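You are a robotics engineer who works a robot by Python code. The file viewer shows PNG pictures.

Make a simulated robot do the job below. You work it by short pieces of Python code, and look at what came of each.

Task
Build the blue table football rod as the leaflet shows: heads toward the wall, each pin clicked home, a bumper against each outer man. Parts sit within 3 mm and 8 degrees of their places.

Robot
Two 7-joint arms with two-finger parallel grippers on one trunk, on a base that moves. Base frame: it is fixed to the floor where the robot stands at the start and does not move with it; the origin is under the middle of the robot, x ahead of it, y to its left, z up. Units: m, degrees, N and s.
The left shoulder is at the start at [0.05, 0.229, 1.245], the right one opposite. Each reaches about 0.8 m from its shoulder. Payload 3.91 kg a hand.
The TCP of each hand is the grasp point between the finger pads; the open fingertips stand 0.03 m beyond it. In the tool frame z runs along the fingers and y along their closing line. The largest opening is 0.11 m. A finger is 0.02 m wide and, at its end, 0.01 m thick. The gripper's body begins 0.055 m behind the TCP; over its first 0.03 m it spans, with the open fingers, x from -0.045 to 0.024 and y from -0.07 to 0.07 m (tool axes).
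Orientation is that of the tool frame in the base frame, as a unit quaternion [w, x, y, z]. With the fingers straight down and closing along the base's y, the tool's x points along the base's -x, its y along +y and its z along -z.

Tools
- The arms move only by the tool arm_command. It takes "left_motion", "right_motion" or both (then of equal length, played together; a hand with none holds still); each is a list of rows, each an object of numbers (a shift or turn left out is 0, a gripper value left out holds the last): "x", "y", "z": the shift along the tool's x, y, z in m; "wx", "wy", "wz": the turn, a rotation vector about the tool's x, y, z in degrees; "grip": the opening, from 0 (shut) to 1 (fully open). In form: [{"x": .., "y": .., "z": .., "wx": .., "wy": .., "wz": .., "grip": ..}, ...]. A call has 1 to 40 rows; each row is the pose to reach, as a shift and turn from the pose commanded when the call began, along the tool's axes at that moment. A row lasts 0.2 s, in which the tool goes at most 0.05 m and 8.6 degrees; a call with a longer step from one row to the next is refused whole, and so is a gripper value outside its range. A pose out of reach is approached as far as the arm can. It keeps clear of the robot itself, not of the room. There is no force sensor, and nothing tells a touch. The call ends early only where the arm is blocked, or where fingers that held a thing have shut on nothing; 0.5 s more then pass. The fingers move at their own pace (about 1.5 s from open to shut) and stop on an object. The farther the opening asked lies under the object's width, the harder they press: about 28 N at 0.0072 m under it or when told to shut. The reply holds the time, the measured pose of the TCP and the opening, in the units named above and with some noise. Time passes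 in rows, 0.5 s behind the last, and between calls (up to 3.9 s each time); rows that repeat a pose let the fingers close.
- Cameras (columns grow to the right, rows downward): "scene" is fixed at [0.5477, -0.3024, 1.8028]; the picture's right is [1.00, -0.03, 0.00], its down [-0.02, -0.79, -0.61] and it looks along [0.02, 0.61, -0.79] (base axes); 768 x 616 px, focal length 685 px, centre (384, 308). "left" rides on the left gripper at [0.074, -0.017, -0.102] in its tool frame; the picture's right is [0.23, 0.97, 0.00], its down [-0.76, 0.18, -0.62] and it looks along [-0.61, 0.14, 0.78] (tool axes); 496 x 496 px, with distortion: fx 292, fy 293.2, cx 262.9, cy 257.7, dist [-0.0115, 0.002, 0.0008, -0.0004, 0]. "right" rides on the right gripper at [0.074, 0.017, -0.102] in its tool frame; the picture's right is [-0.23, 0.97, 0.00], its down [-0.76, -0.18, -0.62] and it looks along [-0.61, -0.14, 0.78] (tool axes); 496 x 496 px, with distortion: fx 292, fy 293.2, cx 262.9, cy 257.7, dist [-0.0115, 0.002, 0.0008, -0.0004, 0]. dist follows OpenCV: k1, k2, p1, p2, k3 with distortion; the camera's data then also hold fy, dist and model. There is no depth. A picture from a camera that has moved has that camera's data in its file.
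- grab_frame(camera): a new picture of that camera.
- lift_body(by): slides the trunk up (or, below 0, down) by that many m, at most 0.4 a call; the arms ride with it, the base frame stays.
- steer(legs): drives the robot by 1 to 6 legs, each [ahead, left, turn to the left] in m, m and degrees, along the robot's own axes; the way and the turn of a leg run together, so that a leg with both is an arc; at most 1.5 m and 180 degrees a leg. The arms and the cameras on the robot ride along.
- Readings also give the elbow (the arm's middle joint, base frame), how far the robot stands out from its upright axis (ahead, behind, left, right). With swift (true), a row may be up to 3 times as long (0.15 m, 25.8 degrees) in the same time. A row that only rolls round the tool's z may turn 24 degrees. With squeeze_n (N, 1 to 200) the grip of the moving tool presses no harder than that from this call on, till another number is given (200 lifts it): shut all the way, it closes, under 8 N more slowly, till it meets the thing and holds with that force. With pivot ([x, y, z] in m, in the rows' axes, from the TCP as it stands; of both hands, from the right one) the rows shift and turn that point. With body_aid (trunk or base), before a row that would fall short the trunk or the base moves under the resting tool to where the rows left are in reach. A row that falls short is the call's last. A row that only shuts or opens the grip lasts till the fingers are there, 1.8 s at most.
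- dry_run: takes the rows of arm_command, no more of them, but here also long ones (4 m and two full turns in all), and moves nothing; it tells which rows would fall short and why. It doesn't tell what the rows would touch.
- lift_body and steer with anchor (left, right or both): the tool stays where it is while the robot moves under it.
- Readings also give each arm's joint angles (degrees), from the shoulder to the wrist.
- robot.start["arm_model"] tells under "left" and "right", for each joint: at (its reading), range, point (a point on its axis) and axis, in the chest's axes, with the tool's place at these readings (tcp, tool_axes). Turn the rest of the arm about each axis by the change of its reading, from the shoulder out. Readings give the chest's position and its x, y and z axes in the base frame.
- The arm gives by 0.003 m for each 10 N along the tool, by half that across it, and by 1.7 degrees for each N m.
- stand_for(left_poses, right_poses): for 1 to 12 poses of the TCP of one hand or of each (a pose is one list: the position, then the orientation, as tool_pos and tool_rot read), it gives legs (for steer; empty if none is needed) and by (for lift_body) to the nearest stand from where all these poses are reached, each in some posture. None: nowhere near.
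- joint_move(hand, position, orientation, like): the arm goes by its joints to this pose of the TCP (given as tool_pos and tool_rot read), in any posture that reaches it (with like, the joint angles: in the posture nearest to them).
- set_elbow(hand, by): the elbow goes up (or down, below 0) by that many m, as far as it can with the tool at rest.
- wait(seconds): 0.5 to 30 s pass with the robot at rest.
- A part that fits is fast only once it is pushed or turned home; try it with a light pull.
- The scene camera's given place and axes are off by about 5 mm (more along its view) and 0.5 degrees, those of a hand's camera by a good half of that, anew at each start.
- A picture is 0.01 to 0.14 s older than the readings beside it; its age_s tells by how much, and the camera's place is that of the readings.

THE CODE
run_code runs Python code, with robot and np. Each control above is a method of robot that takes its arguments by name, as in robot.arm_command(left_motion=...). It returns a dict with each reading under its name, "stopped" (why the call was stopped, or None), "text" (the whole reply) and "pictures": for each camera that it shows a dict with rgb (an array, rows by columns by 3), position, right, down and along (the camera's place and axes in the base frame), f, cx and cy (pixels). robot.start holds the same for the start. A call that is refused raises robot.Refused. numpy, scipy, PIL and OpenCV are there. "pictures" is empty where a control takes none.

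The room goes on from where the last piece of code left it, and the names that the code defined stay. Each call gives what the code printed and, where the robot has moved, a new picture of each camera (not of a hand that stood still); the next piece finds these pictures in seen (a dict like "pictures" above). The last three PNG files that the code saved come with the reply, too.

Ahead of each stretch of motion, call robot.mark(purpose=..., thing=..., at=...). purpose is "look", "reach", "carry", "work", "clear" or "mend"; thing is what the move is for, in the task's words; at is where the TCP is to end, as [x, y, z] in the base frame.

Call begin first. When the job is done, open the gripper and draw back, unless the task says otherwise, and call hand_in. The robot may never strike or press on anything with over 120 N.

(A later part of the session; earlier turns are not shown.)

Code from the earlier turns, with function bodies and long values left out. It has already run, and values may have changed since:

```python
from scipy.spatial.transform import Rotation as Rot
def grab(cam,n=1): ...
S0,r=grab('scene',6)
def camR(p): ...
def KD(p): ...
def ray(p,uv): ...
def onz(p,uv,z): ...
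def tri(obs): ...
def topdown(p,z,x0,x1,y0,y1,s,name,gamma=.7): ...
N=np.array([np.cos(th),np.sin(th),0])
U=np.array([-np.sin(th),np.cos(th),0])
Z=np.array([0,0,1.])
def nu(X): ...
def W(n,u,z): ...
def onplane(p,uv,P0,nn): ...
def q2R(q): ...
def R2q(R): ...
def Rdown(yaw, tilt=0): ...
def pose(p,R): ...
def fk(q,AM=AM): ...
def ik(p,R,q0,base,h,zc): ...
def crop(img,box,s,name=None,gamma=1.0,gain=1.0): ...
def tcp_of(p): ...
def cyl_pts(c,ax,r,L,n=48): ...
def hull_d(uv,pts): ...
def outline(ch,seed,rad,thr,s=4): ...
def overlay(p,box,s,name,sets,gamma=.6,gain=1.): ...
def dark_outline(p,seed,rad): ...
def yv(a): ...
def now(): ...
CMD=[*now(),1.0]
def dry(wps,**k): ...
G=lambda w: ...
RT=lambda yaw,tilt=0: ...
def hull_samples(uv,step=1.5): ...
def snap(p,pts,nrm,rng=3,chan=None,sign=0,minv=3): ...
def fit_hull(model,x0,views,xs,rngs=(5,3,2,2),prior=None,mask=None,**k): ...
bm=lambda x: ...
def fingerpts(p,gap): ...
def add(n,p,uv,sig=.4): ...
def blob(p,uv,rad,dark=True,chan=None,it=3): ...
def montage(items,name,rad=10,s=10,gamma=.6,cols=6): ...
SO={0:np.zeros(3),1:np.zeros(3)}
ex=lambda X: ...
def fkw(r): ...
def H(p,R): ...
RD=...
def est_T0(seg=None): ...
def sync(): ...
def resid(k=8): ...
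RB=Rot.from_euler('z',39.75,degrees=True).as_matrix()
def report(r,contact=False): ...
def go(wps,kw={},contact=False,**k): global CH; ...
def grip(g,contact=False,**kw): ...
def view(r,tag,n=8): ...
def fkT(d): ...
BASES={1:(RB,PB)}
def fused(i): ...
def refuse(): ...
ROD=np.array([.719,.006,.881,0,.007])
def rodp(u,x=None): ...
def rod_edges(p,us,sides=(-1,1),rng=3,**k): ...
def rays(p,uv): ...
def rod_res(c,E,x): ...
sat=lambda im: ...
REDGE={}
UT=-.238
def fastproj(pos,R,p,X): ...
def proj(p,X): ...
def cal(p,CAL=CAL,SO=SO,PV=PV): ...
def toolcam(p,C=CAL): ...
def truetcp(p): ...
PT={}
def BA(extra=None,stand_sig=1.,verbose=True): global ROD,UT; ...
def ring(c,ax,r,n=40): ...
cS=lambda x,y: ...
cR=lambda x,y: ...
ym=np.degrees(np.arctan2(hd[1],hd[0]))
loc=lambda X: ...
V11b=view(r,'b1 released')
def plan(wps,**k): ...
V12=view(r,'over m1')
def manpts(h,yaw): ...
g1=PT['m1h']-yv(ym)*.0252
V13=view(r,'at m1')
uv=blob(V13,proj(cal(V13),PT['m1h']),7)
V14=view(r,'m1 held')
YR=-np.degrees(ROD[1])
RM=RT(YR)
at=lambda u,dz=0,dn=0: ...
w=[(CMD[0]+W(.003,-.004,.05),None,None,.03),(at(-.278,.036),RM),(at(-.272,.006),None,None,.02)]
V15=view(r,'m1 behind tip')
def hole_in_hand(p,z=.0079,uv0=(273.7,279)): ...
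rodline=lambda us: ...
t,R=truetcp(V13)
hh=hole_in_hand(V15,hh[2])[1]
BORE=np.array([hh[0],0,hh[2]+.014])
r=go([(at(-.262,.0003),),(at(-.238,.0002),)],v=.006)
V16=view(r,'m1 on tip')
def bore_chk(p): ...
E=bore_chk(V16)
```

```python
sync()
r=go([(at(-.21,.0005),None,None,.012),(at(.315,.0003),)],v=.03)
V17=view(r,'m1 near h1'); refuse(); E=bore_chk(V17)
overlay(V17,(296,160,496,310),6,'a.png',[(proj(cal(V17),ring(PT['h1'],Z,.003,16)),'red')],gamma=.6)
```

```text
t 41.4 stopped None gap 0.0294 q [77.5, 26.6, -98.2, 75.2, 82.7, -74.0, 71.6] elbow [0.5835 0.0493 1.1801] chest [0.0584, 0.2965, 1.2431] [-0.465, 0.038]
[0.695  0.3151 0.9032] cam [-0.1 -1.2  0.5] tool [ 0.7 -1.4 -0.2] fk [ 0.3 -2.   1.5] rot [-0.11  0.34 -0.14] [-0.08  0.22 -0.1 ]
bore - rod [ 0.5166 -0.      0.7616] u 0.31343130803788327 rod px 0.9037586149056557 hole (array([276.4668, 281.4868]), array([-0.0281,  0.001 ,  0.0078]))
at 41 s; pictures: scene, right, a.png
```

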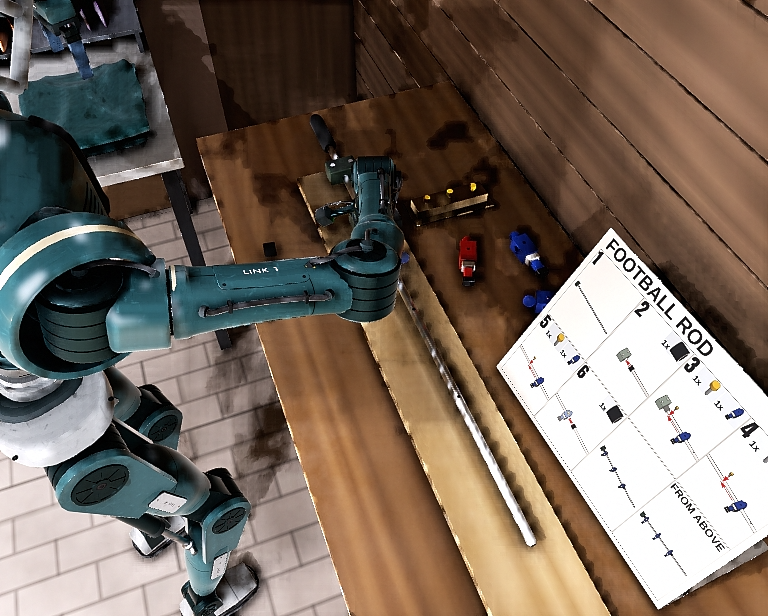

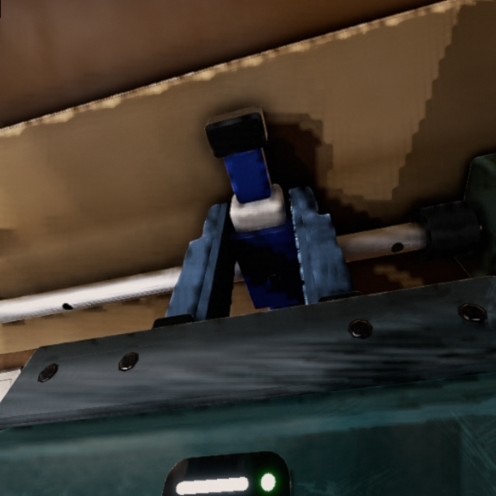

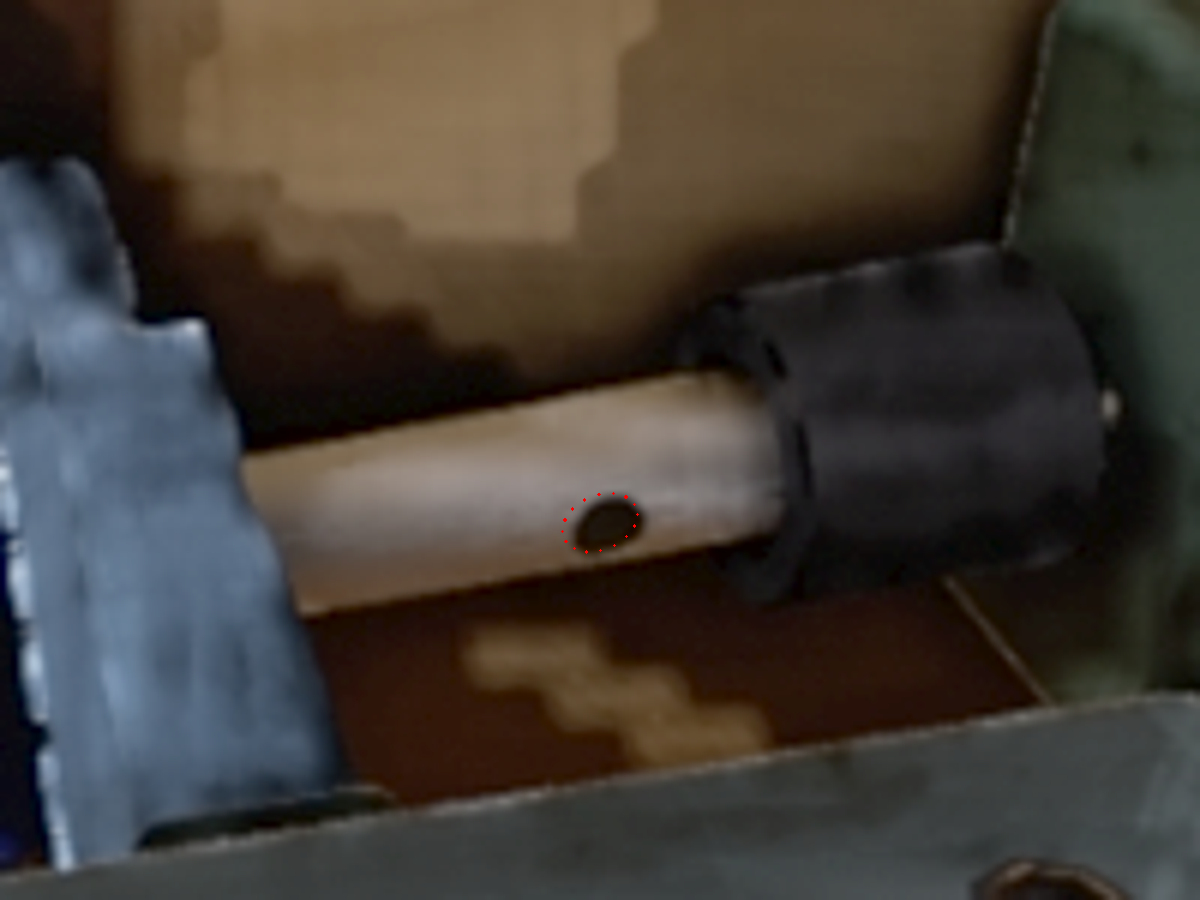

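```python
u1=blob(V17,(397,246.7),7,it=1);u2=np.array([67,305.7]); print(u1)
add('h1',V17,(397,246.7),.4); add('h2',V17,u2,.5); REDGE['V17']=(V17,rod_edges(V17,np.r_[np.linspace(.16,.18,3),np.linspace(.2,.255,6),.357,.362,.367],rng=3))
BA(ex,verbose=False); print('h',nu(PT['h1']),nu(PT['h2']),nu(PT['h3']),nu(PT['sA']))
t,R=truetcp(V17); print('tcp',nu(t),'h1 in tool',R.T@(PT['h1']-t))
montage([('h1',V17,(397,246.7)),('h2',V17,u2),('m',V17,(274.3,279.1))],'b.png',rad=15,s=10,gamma=.5)
sync(); uh=PT['h1']@U
r=go([(at(uh-.012),),(at(uh+.0008),None,None,.005)],v=.02)
V18=view(r,'m1 placed'); refuse(); t,R=truetcp(V18); print('man u',(t+R@BORE)@U)
overlay(V18,(200,130,496,320),5,'a.png',[(proj(cal(V18),ring(PT['sA'],Z,.004,16)),'red'),(proj(cal(V18),ring(PT['h1']+Z*.007,Z,.003,16)),'red')],gamma=.5)
```

```text
[396.9096 247.6614]

cost 108.84362240928719 [ 0.5513 -0.5412  1.7295 -0.1741  0.0058  0.0256] [ 0.908   9.7017 30.1564] {0: array([0., 0., 0.]), 1: array([ 0.3898, -0.2247,  0.0139])}
sd right [0.314  0.5326 0.886  0.1117 0.099  0.0532] tool-frame shift [-0.7642  0.3898  1.6888]
rod [ 718.7661    7.9525  881.8215   -0.9241    7.071  -239.3868] [0.8703 1.2506 0.8506 0.821  0.0392 1.0203]
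h [0.7218 0.3756 0.8883] [0.7201 0.1899 0.8885] [0.7188 0.0054 0.8889] [0.7033 0.434  0.9045]
tcp [0.6954 0.3134 0.9037] h1 in tool [-0.0258  0.0625  0.0151]
t 42.8 stopped None gap 0.0294 q [76.7, 15.1, -96.3, 62.9, 83.2, -75.7, 70.6] elbow [0.5802 0.1095 1.1709] chest [0.0588, 0.2968, 1.243] [-0.465, 0.038]
[0.6957 0.3766 0.9031] cam [ 0.3 -1.6 -1.4] tool [ 0.8 -0.7 -0.4] fk [-0.  -1.7  2.4] rot [-0.11  0.59 -0.18] [-0.15  0.44 -0.32]
man u 0.37487942556088427
at 43 s; pictures: scene, right, b.png, a.png
```

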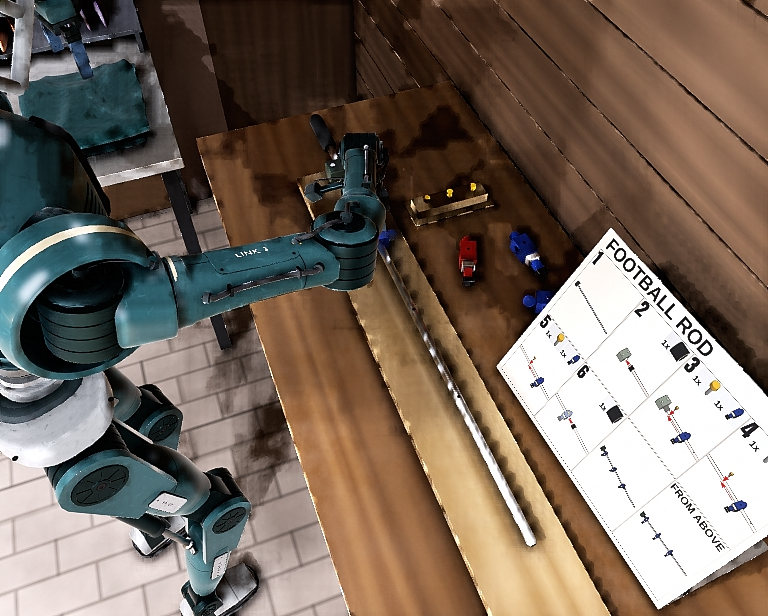

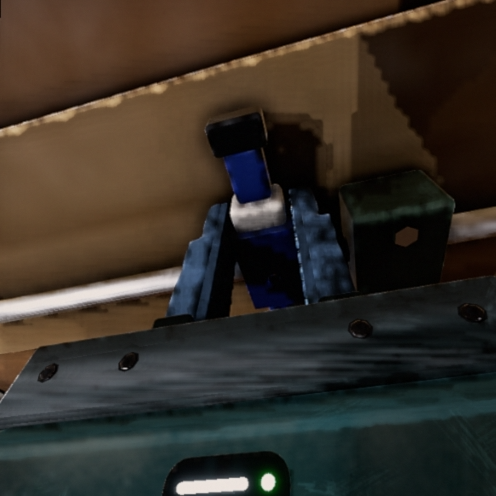

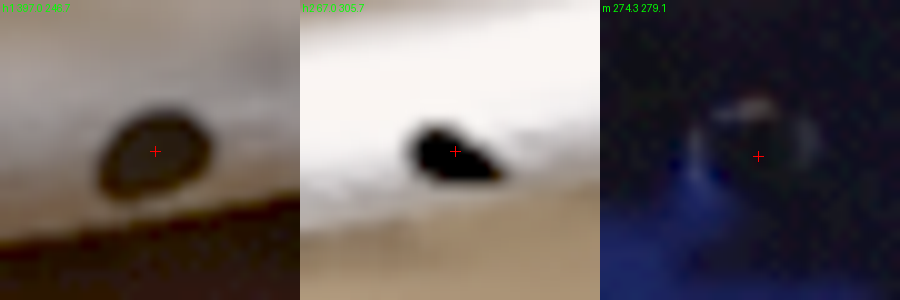

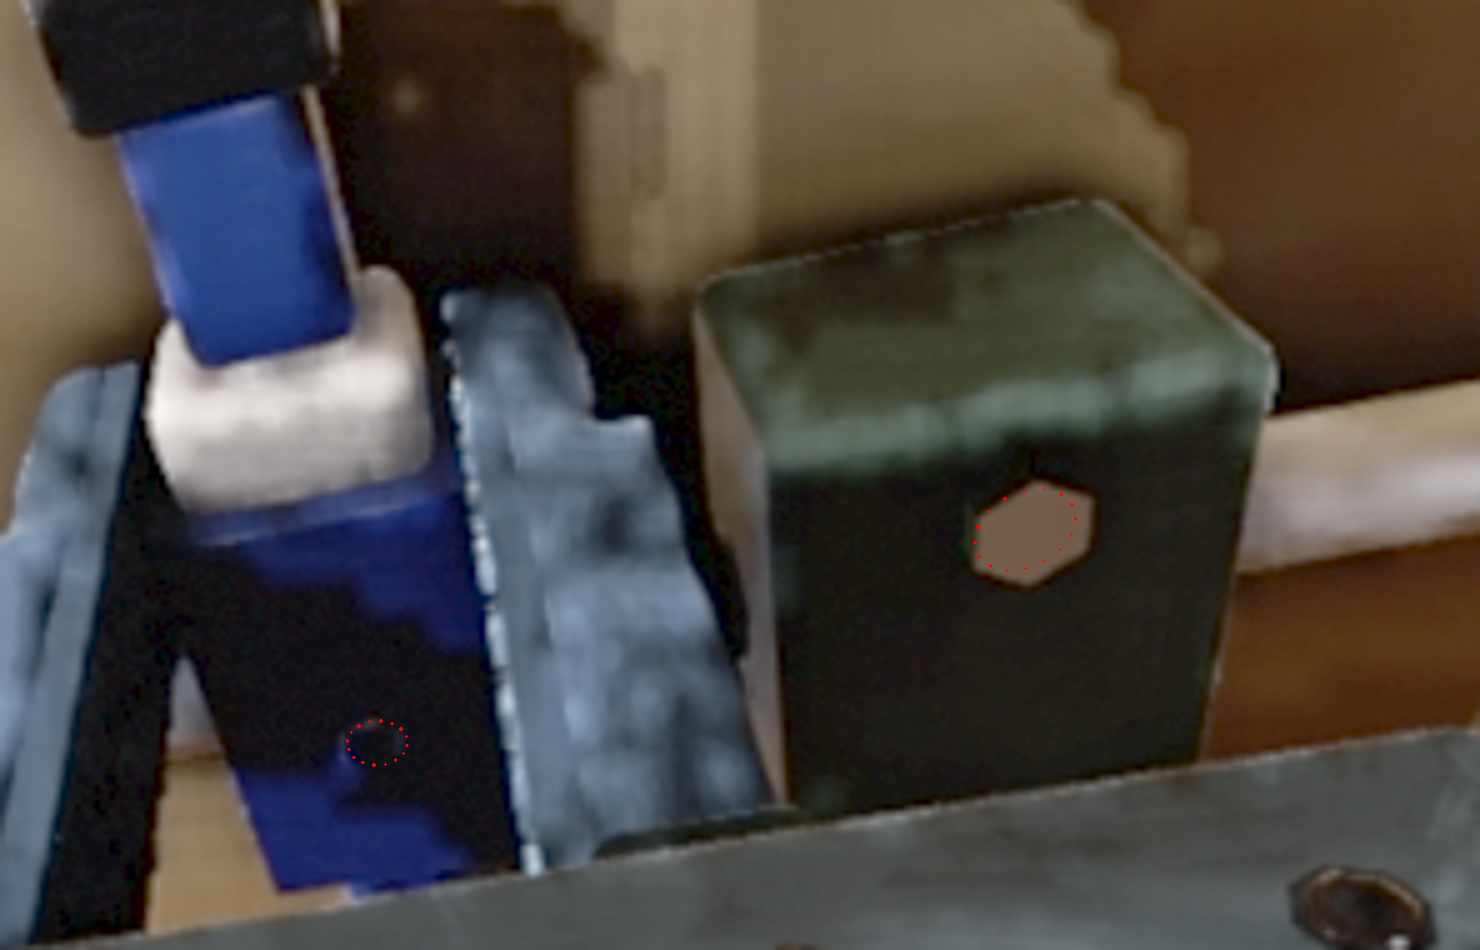

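```python
uv=blob(V18,(406,236.5),17,dark=False); print(uv); add('sA',V18,uv,.3); add('h1',V17,(396.9,247),.4)
REDGE['V18']=(V18,rod_edges(V18,np.r_[np.linspace(.225,.315,8)],rng=3))
add('sA',V11b,blob(V11b,(188.3,186.4),20,dark=False),.3); add('sB',V11b,blob(V11b,(292.6,162.2),21,dark=False),.3)
BA(ex,verbose=True)
t,R=truetcp(V18); print('man - hole',nu(t+R@BORE-PT['h1'])*1000)
```

```text
[406.0716 236.2466]
b1 [0.5444 0.2451 0.8613] [0.1 0.1] [0.2 0.1] [ 0.  -0.3] [0.  0.1] [0. 0.]
b2 [0.53   0.4413 0.8614] [0. 0.] [-0.2 -0.4] [ 0.2 -0.2]
m1h [ 0.5187 -0.0112  0.8761] [-0.3 -0.3] [ 0. -0.] [-0.1 -0.1] [ 0.  -0.1] [-0.1  0. ]
h1 [0.7219 0.3756 0.8882] [0.4 0.1] [0.3 0.1] [-0.3 -0.1] [-0.1  0.3] [-0.1  0.4]
h2 [0.7202 0.1899 0.8884] [0.  0.3] [-0.1 -0.2] [0.3 0.3]
h3 [0.7189 0.0054 0.8889] [0. 0.] [-0. -0.]
sA [0.7035 0.4343 0.9049] [-0.  -0.3] [-0.   0.1] [-0.   0.3] [-0.1 -0.1] [ 0. -0.]
sB [0.7413 0.434  0.9049] [-0.2 -0.2] [-0.2  0.2] [-0. -0.]
sC [0.704  0.5809 0.9049] [-0.2  0. ] [0. 0.] [-0.1  0.2]
V5 -0.06 0.33; V6 0.03 0.16; V1 -0.01 0.18; S0 0.05 0.18; V7 -0.09 0.24; V8 0.03 0.23; V9 -0.13 0.28; V10 0.04 0.12; V15 0.03 0.34; V17 -0.41 0.71; V18 0.48 1.64; tip [ 1.2 -0.4]tip [0.3 0.4]
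cost 143.20675525992425 [ 0.5985 -0.6876  1.727  -0.231  -0.0059  0.0123] [ 0.9005  9.7038 30.1457] {0: array([0., 0., 0.]), 1: array([ 0.436 , -0.2449,  0.015 ])}
sd right [0.3002 0.5294 0.8792 0.1103 0.096  0.0517] tool-frame shift [-0.662   0.4622  1.778 ]
rod [ 718.837     8.0513  881.8312   -1.4775    7.034  -239.3886] [0.8732 1.2526 0.8459 0.8959 0.0392 1.0147]
{'stand1': [-0.2, -0.0, 0.3], 'preb1': [0.3, -0.0, 0.1], 'atb1': [0.1, -0.0, 0.1], 'start': [-0.1, 0.1, -0.0], 'over m1': [-0.0, -0.2, -0.1], 'at m1': [0.2, 0.0, 0.0], 'near h1': [0.3, 0.6, -0.0], 'b1 released': [-0.2, -0.0, 0.1], 'm1 near h1': [-0.1, -0.0, -0.2], 'near h3': [0.1, 0.0, -0.3], 'm1 placed': [-0.0, -0.3, 0.3], 'over tip': [-0.1, 0.0, -0.2], 'behind tip': [0.1, 0.1, -0.0], 'at tip': [-0.5, 0.0, -0.1], 'on tip': [-0.3, 0.0, 0.1], 'm1 behind tip': [0.4, -0.0, 0.0]}
man - hole [ 0.3525 -1.0579 -6.4786]
at 43 s; pictures: none, as the robot has not moved
```

```python
REDGE.pop('V18')
r=go([(CMD[0]+U*.0013,)],contact=True)
V19=view(r,'m1 placed2'); refuse()
uv2=blob(V19,(403,236.5),17,dark=False); tc=toolcam(V19); t,R=truetcp(V18); zs=(R.T@(PT['sA']-t))[2]
print(uv2,(onplane(tc,uv2,Z*zs,Z)-onplane(tc,uv,Z*zs,Z))*1000)
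crop(V19['rgb'],(200,130,496,320),5,'a.png',.5)
```

```text
t 43.3 stopped None gap 0.0294 q [76.6, 14.8, -96.3, 62.6, 83.1, -75.7, 70.5] elbow [0.5755 0.1102 1.171 ] chest [0.0587, 0.2967, 1.2431] [-0.465, 0.038]
[0.6957 0.3779 0.9031] cam [-0.4 -1.4 -1.2] tool [ 1.  -0.2 -1.4] fk [-0.4 -1.6  1.6] rot [-0.08  0.49 -0.15] [-0.04  0.42 -0.32]
[401.6849 236.9606] [ 0.0408 -1.7453  0.    ]
at 43 s; pictures: scene, a.png
```

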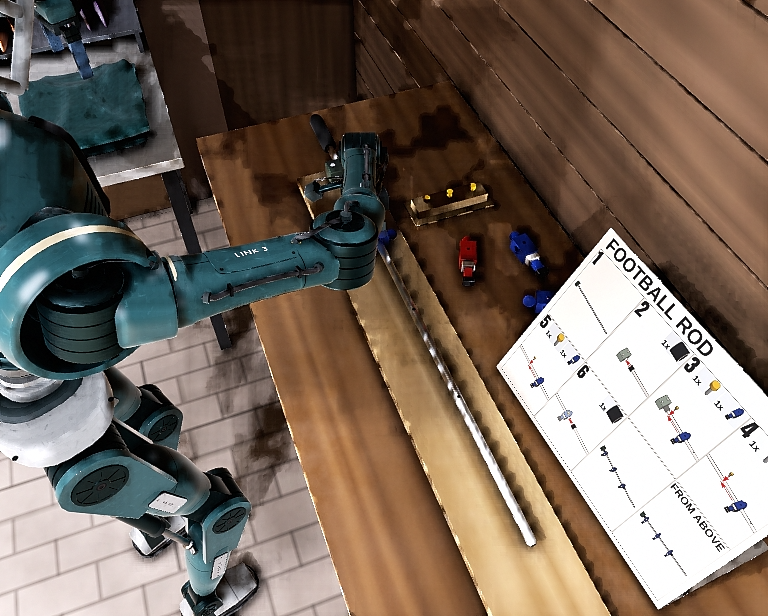

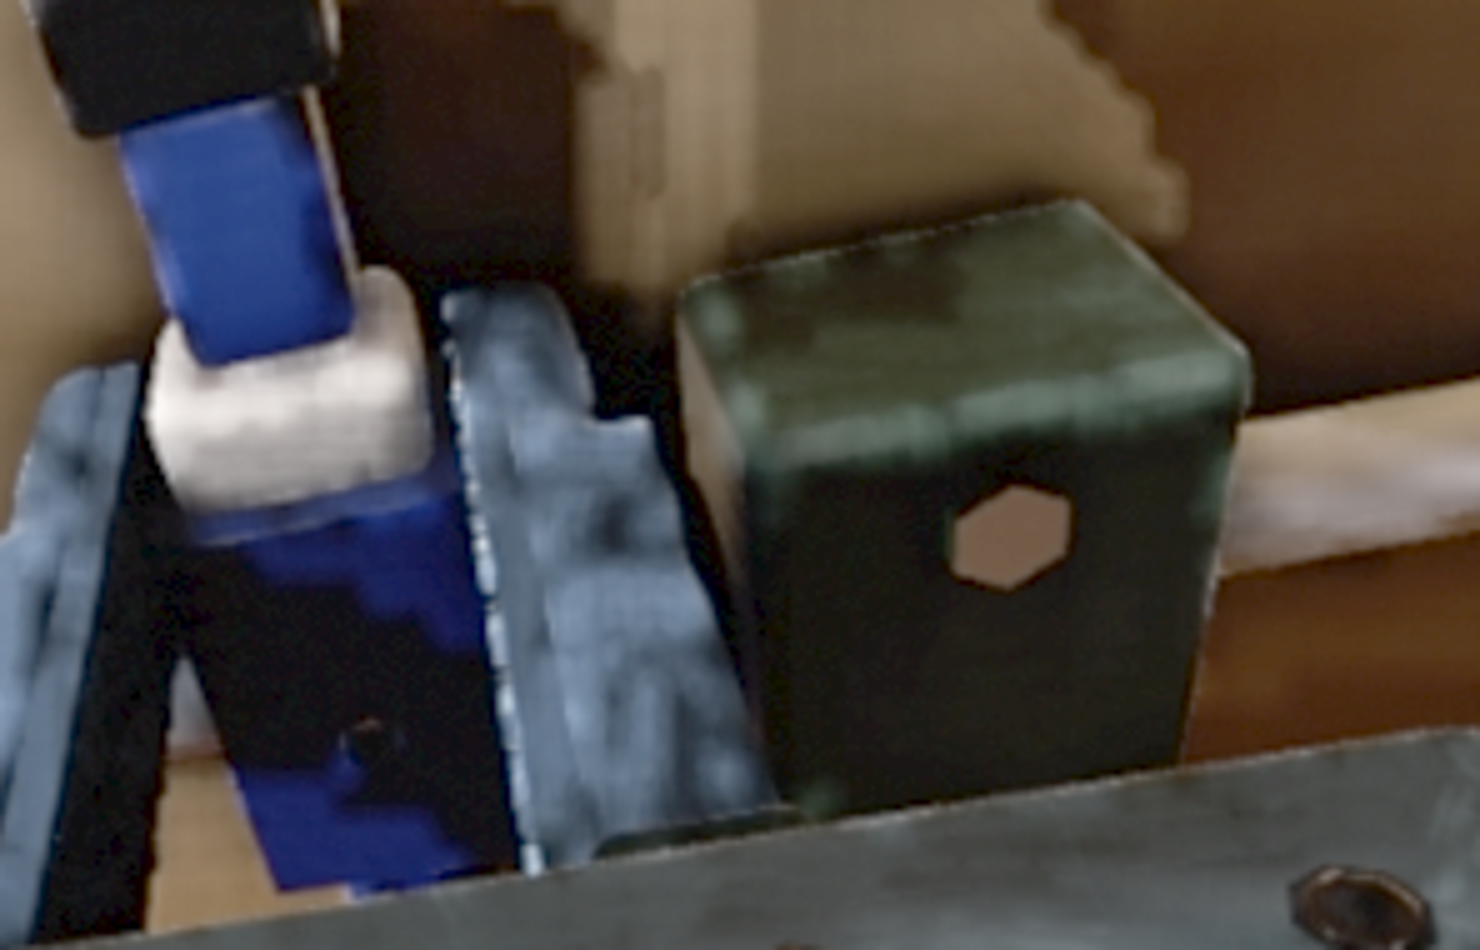

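```python
robot.mark(purpose='clear',thing='blue man',at=list(at(uh,.06)))
r=grip(G(.040)); V20=view(r,'m1 released'); refuse()
crop(V20['rgb'],(180,90,496,320),4.5,'a.png',.5)
cs=cal(S0); Bp=np.array([.0575,.298,0]); rl=lambda X:RB.T@(X-Bp)
for nm,uv in [('hip disc',(99,490)),('hip top',(105,447)),('hip bottom',(85,520)),('hip back',(55,480)),('pelvis front',(113,395)),('pelvis side',(50,462))]:
    print(nm,[rl(onplane(cs,uv,Bp+RB[:,0]*dx,RB[:,0])) for dx in (-.04,0,.04)])
print('knee',[rl(onplane(cs,(228,522),Bp+RB[:,1]*dy,RB[:,1])) for dy in (-.15,-.2)])
print('toe R',rl(onz(cs,(255,577),.03)),'heel L',rl(onz(cs,(140,548),.03)),'knee L',rl(onz(cs,(168,428),.42)))
print('table edge',nu(onz(cs,(349,612),.848)),nu(onz(cs,(198,139),.848)))
for n,uv,z in [('pinA',(427,197),.90),('pinB',(449.3,191),.90),('pinC',(472.5,185),.90),('m2',(523.7,241.8),.876),('m3head',(528.5,300.5),.862),('m3',(547,297.5),.876)]: print(n,nu(onz(cs,uv,z)))
S1,_=grab('scene',2); crop(S1['rgb'],(0,316,320,616),4,'b.png',.7)
```

```text
t 44.1 stopped None gap 0.0405 q [76.8, 14.6, -96.4, 62.6, 82.8, -75.7, 70.9] elbow [0.5782 0.1132 1.1694] chest [0.0592, 0.2969, 1.2434] [-0.465, 0.038]
[0.6957 0.3779 0.9032] cam [0.9 1.2 1.7] tool [-0.3  2.   0.9] fk [ 0.3 -0.4  2.9] rot [-0.14 -0.06 -0.14] [-0.22 -0.01 -0.08]
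hip disc [array([-0.04  , -0.3576,  1.1299]), array([-0.    , -0.9174,  2.036 ]), array([ 0.04  , -1.4773,  2.942 ])]
hip top [array([-0.04  ,  6.9169, -9.5331]), array([ 0.    , -3.3239,  5.5633]), array([  0.04  , -13.5646,  20.6597])]
hip bottom [array([-0.04  , -0.5629,  1.4448]), array([ 0.    , -0.8495,  1.9318]), array([ 0.04  , -1.1361,  2.4188])]
hip back [array([-0.04  , -0.5454,  1.4676]), array([-0.    , -0.8553,  1.9242]), array([ 0.04  , -1.1652,  2.3808])]
pelvis front [array([-0.04  , -1.2043,  2.3729]), array([-0.    , -0.6374,  1.6248]), array([ 0.04  , -0.0704,  0.8767])]
pelvis side [array([-0.04  , -0.511 ,  1.4357]), array([ 0.    , -0.8667,  1.9348]), array([ 0.04  , -1.2224,  2.4339])]
knee [array([ 0.098 , -0.15  ,  0.3931]), array([ 0.0894, -0.2   ,  0.5059])]
toe R [ 0.0973 -0.1542  0.03  ] heel L [-0.0837  0.1052  0.03  ] knee L [0.1161 0.1129 0.42  ]
table edge [ 0.4571 -0.2225  0.848 ] [0.4714 0.837  0.848 ]
pinA [0.8469 0.427  0.9   ]
pinB [0.8943 0.4268 0.9   ]
pinC [0.944 0.426 0.9  ]
m2 [0.9787 0.2715 0.876 ]
m3head [0.9265 0.152  0.862 ]
m3 [0.9525 0.137  0.876 ]
at 44 s; pictures: scene, right, a.png, b.png
```

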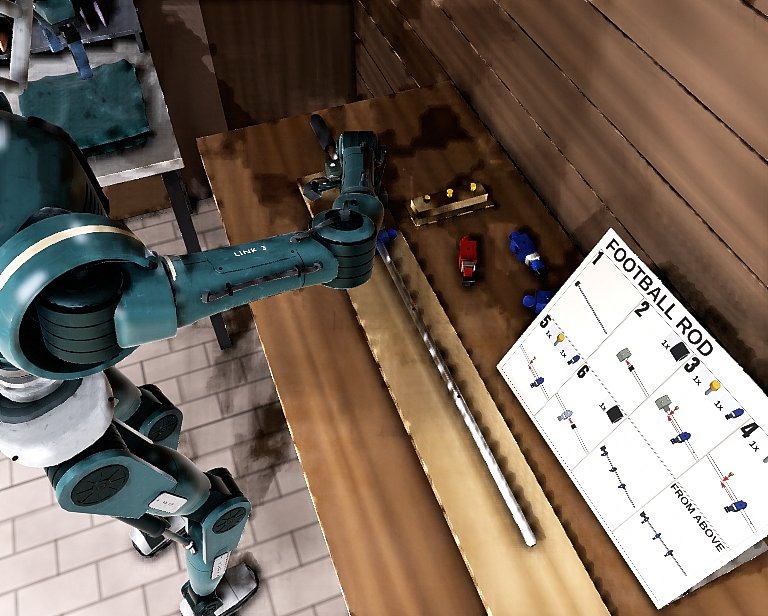

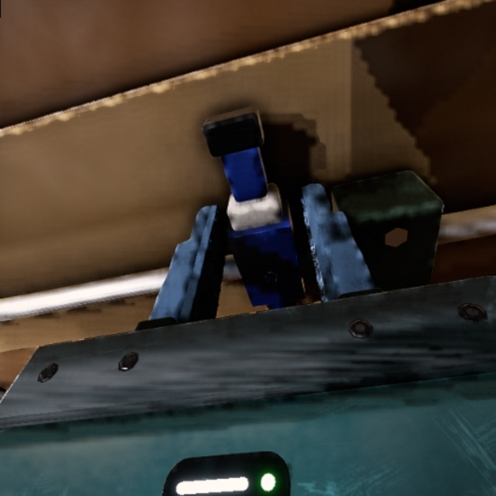

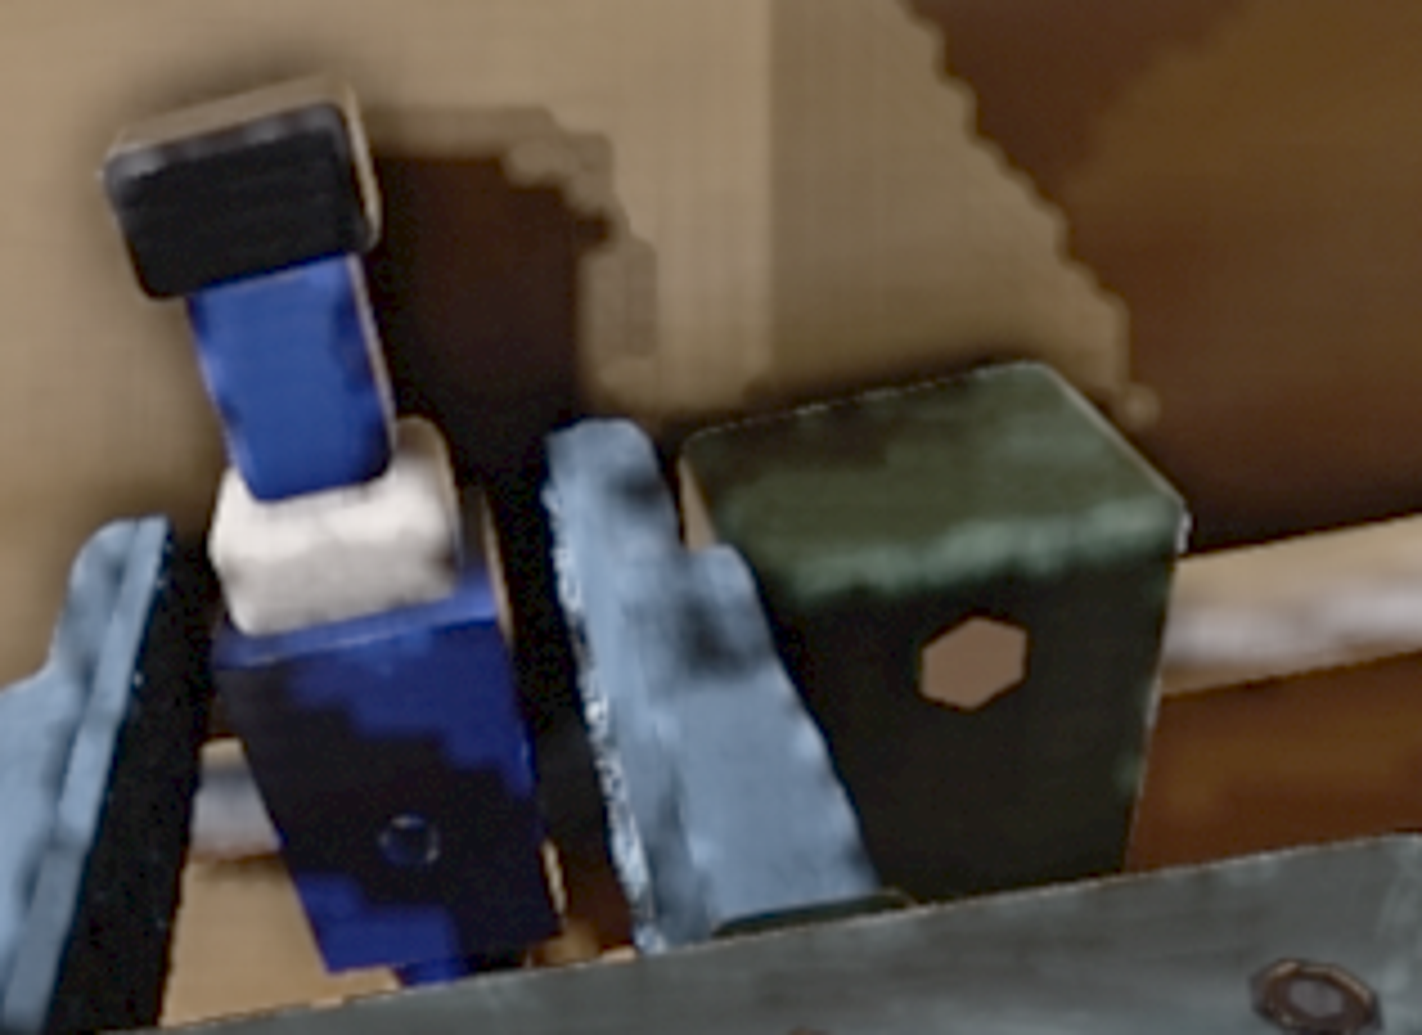

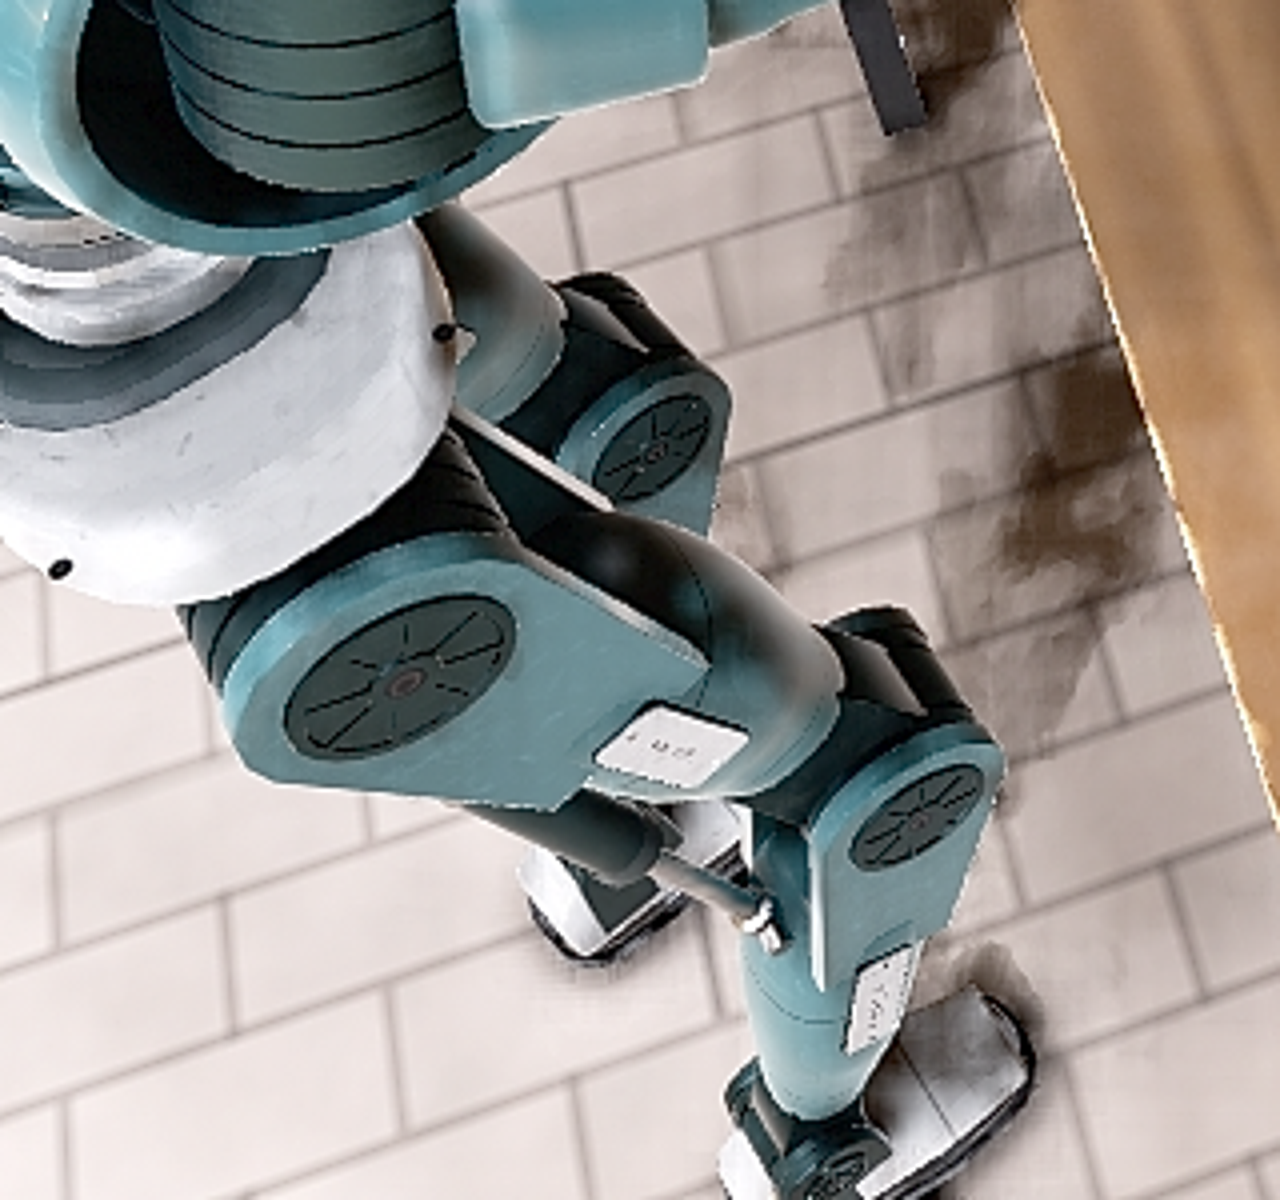

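```python
sync()
r=go([(CMD[0]+W(0,-.001,.03),),(W(.715,.377,.958),None,G(.036))],v=.025)
V21=view(r,'m1 above'); refuse()
robot.mark(purpose='reach',thing='pin',at=list(W(.847,.427,.92)))
r=robot.steer(legs=[[0.135,-0.003,13.0]],anchor='right'); print(r['text'])
```

```text
t 45.2 stopped None gap 0.0375 q [82.2, 15.5, -95.1, 62.3, 86.5, -80.3, 68.7] elbow [0.5834 0.1086 1.2   ] chest [0.0591, 0.2969, 1.2438] [-0.465, 0.038]
[0.7149 0.377  0.958 ] cam [-2.  -0.4  0.6] tool [-1.5 -0.1  0.7] fk [-0.6 -2.1  1.5] rot [-0.07 -0.07 -0.12] [-0.13 -0.13 -0.09]
clock: 48.5
left_tool_pos: [-0.0143, 0.9136, 1.1367]
left_tool_rot: [0.001, -0.444, 0.896, 0.0]
left_finger_gap: 0.11
left_joint angles: [32.4, 107.6, -26.7, 117.2, 106.3, -89.2, 18.4]
left_elbow: [-0.2527, 0.7276, 1.3236]
right_tool_pos: [0.5539, 0.5918, 0.9582]
right_tool_rot: [0.001, -0.162, 0.987, -0.002]
right_finger_gap: 0.0375
right_joint angles: [80.8, 50.4, -97.6, 114.7, 78.3, -79.5, 99.8]
right_elbow: [0.675, 0.3245, 1.2087]
trunk travel left (down, up): [-0.464, 0.039]
robot x, y, heading: [0.1576, 0.3905, 52.8]
stands out: [0.45, 0.295, 0.593, 0.517]
chest position: [0.1567, 0.3924, 1.2426]
chest axes: [[0.6064, 0.7952, -0.0006], [-0.7952, 0.6064, 0.0], [0.0003, 0.0005, 1.0]]
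at 48 s; pictures: scene, right, left
```

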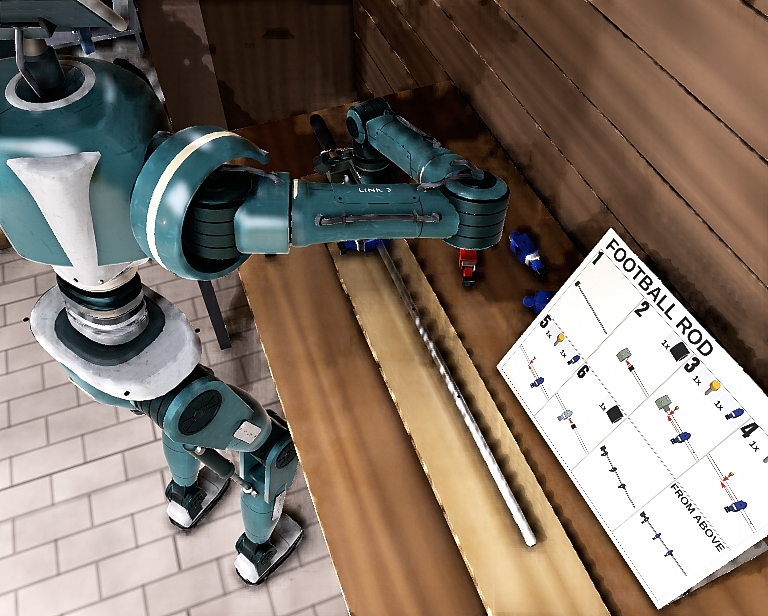

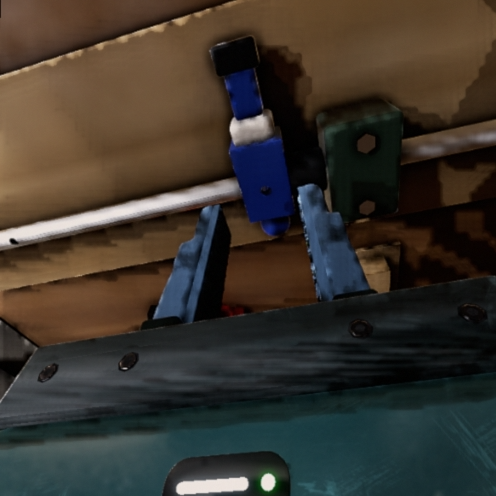

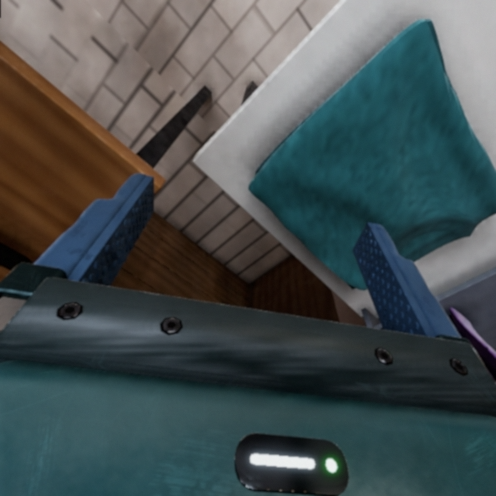

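```python
STAND=2; SEG=2; CH=np.eye(4); SO[2]=np.zeros(3)
RB=Rot.from_euler('z',52.72,degrees=True).as_matrix(); PB=np.array([.157,.392,1.2435]); BASES[2]=(RB,PB)
_rep=report
def report(r,contact=False):
    _rep(r,contact); RD[-1]['stand']=STAND
report(r); V22=view(r,'stand2'); refuse()
sync()
r=go([(W(.79,.385,.958),RM,G(.036))],v=.035); V23=view(r,'over hole1'); refuse()
it=[]
for p in (V21,V22,V23):
    for n in ('sA','sB','h2'):
        uv=proj(cal(p),PT[n])
        if 5<uv[0]<490 and 5<uv[1]<300: it.append((n,p,uv))
    it.append(('mh',p,proj(cal(p),PT['h1']+Z*.007)))
montage(it,'b.png',rad=20,s=7,gamma=.5,cols=4)
crop(V23['rgb'],(130,0,430,320),4,'a.png',.55)
```

```text
t 48.5 stopped None gap 0.0375 q [80.8, 50.4, -97.6, 114.7, 78.3, -79.5, 99.8] elbow [0.7442 0.0845 1.2087] chest [0.1567, 0.3924, 1.2426] [-0.464, 0.039]
[0.7174 0.3766 0.958 ] cam [-0.3 -0.1 -0.2] tool [0.3 0.1 0.2] fk [-0.2 -1.8 -1.2] rot [0.01 0.02 0.01] [-0.01 -0.02 -0.01]
t 50.4 stopped None gap 0.0375 q [80.9, 48.3, -95.3, 99.2, 81.9, -79.3, 85.9] elbow [0.7459 0.0951 1.2075] chest [0.1557, 0.3928, 1.2437] [-0.464, 0.039]
[0.7899 0.3855 0.9582] cam [-0.8  0.5  0.4] tool [ 0.7  0.4 -0.1] fk [ 0.9 -0.9 -1.1] rot [-0.11  0.06 -0.04] [-0.06 -0.15  0.09]
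at 50 s; pictures: scene, right, b.png, a.png
```

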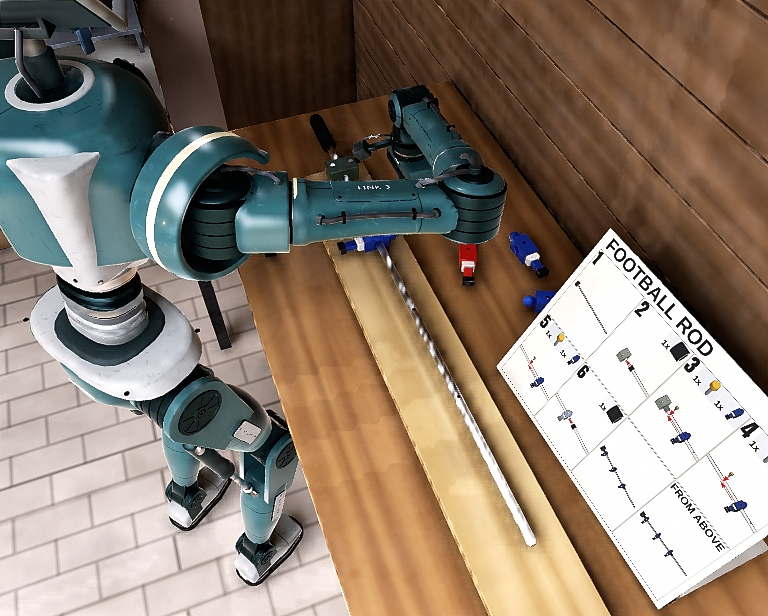

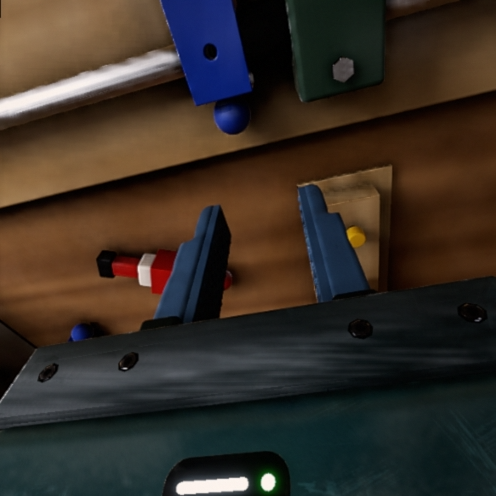

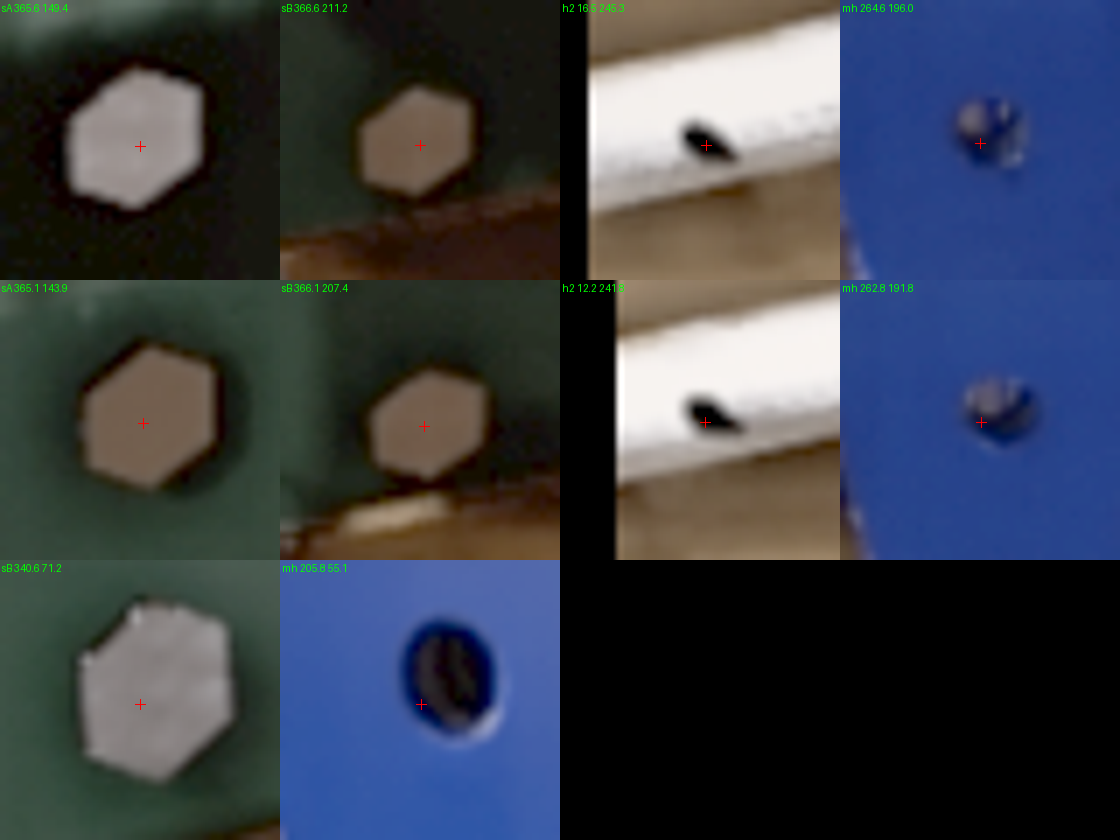

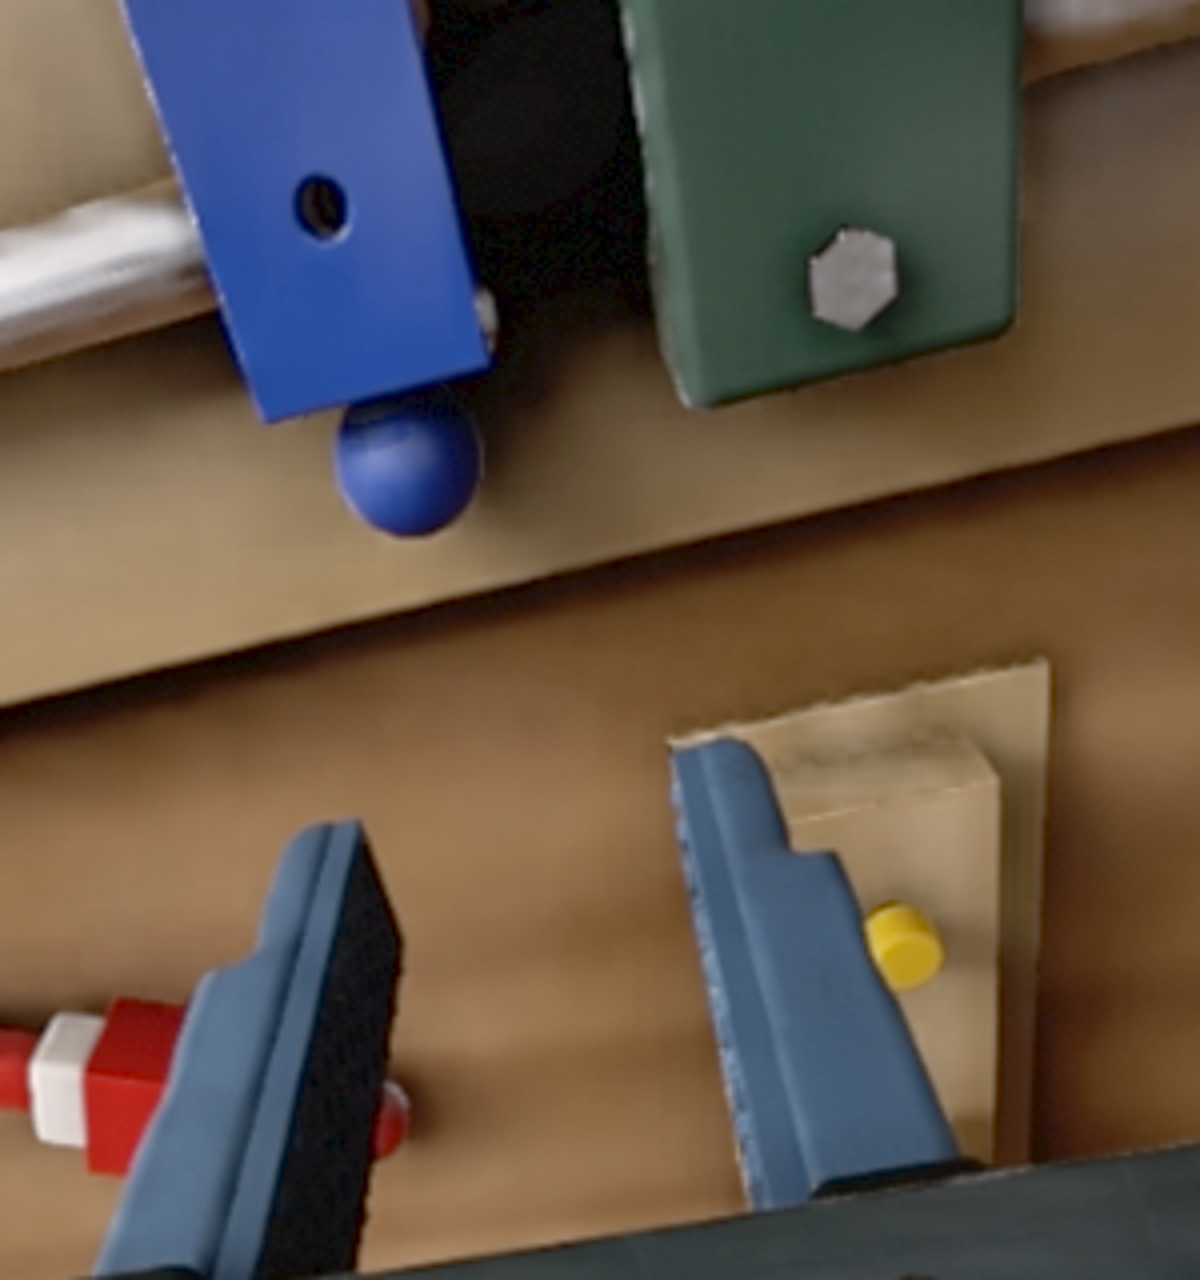

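```python
for p in (V21,V22,V23):
    for n in ('sA','sB'):
        uv=proj(cal(p),PT[n])
        if 5<uv[1]<300: add(n,p,blob(p,uv,14 if p is not V23 else 17,dark=False,chan=lambda im:im[...,0]),.3)
add('h2',V21,(16.6,244.8),.5); add('h2',V22,(13.1,240.6),.5)
add('M1',V21,(266.1,194.4),.5); add('M1',V22,(265.5,190.2),.5); add('M1',V23,(209.9,51.3),.4)
BA(ex,verbose=False,stand_sig=1.5)
print(nu(PT['M1']),nu(PT['M1']-PT['h1'])*1000,nu(PT['sA']-PT['h1'])*1000,nu(PT['sB']-PT['h1'])*1000)
V23h,_=grab('right',24); V23['rgb']=V23h['rgb']
overlay(V23,(190,31,230,71),24,'a.png',[(proj(cal(V23),ring(PT['h1'],Z,.0028,30)),'red'),(proj(cal(V23),ring(PT['M1'],Z,.003,30)),'lime')],gamma=.5,gain=2)
ye=lambda im:(im[...,0]+im[...,1])/2-im[...,2]*1.5
X,e=tri([(cal(S0),(427,198.3)),(cal(V23),(356,236.3))]); print(nu(X),e)
crop(V23['rgb'],(320,200,390,270),12,'b.png',.7)
```

```text
cost 173.25432241328812 [ 0.5215 -0.5234  1.6784 -0.171   0.0175 -0.0003] [ 0.9216  9.7064 30.1535] {0: array([0., 0., 0.]), 1: array([ 0.2861, -0.1717, -0.0206]), 2: array([ 0.7908, -0.531 ,  0.0642])}
sd right [0.2896 0.5259 0.8463 0.1061 0.0918 0.0503] tool-frame shift [-0.7399  0.3648  1.6378]
rod [ 718.5894    8.4117  881.6876   -1.1811    7.0733 -239.2889] [0.9172 1.4866 0.8406 0.8444 0.0384 1.039 ]
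[0.7216 0.3768 0.8944] [-0.18    1.0863  6.2538] [-18.527   58.6159  16.4904] [19.5214 58.2011 16.433 ]
[0.8534 0.4413 0.8812] [array([-0.2,  0.3]), array([0.4, 0.8])]
at 50 s; pictures: a.png, b.png
```

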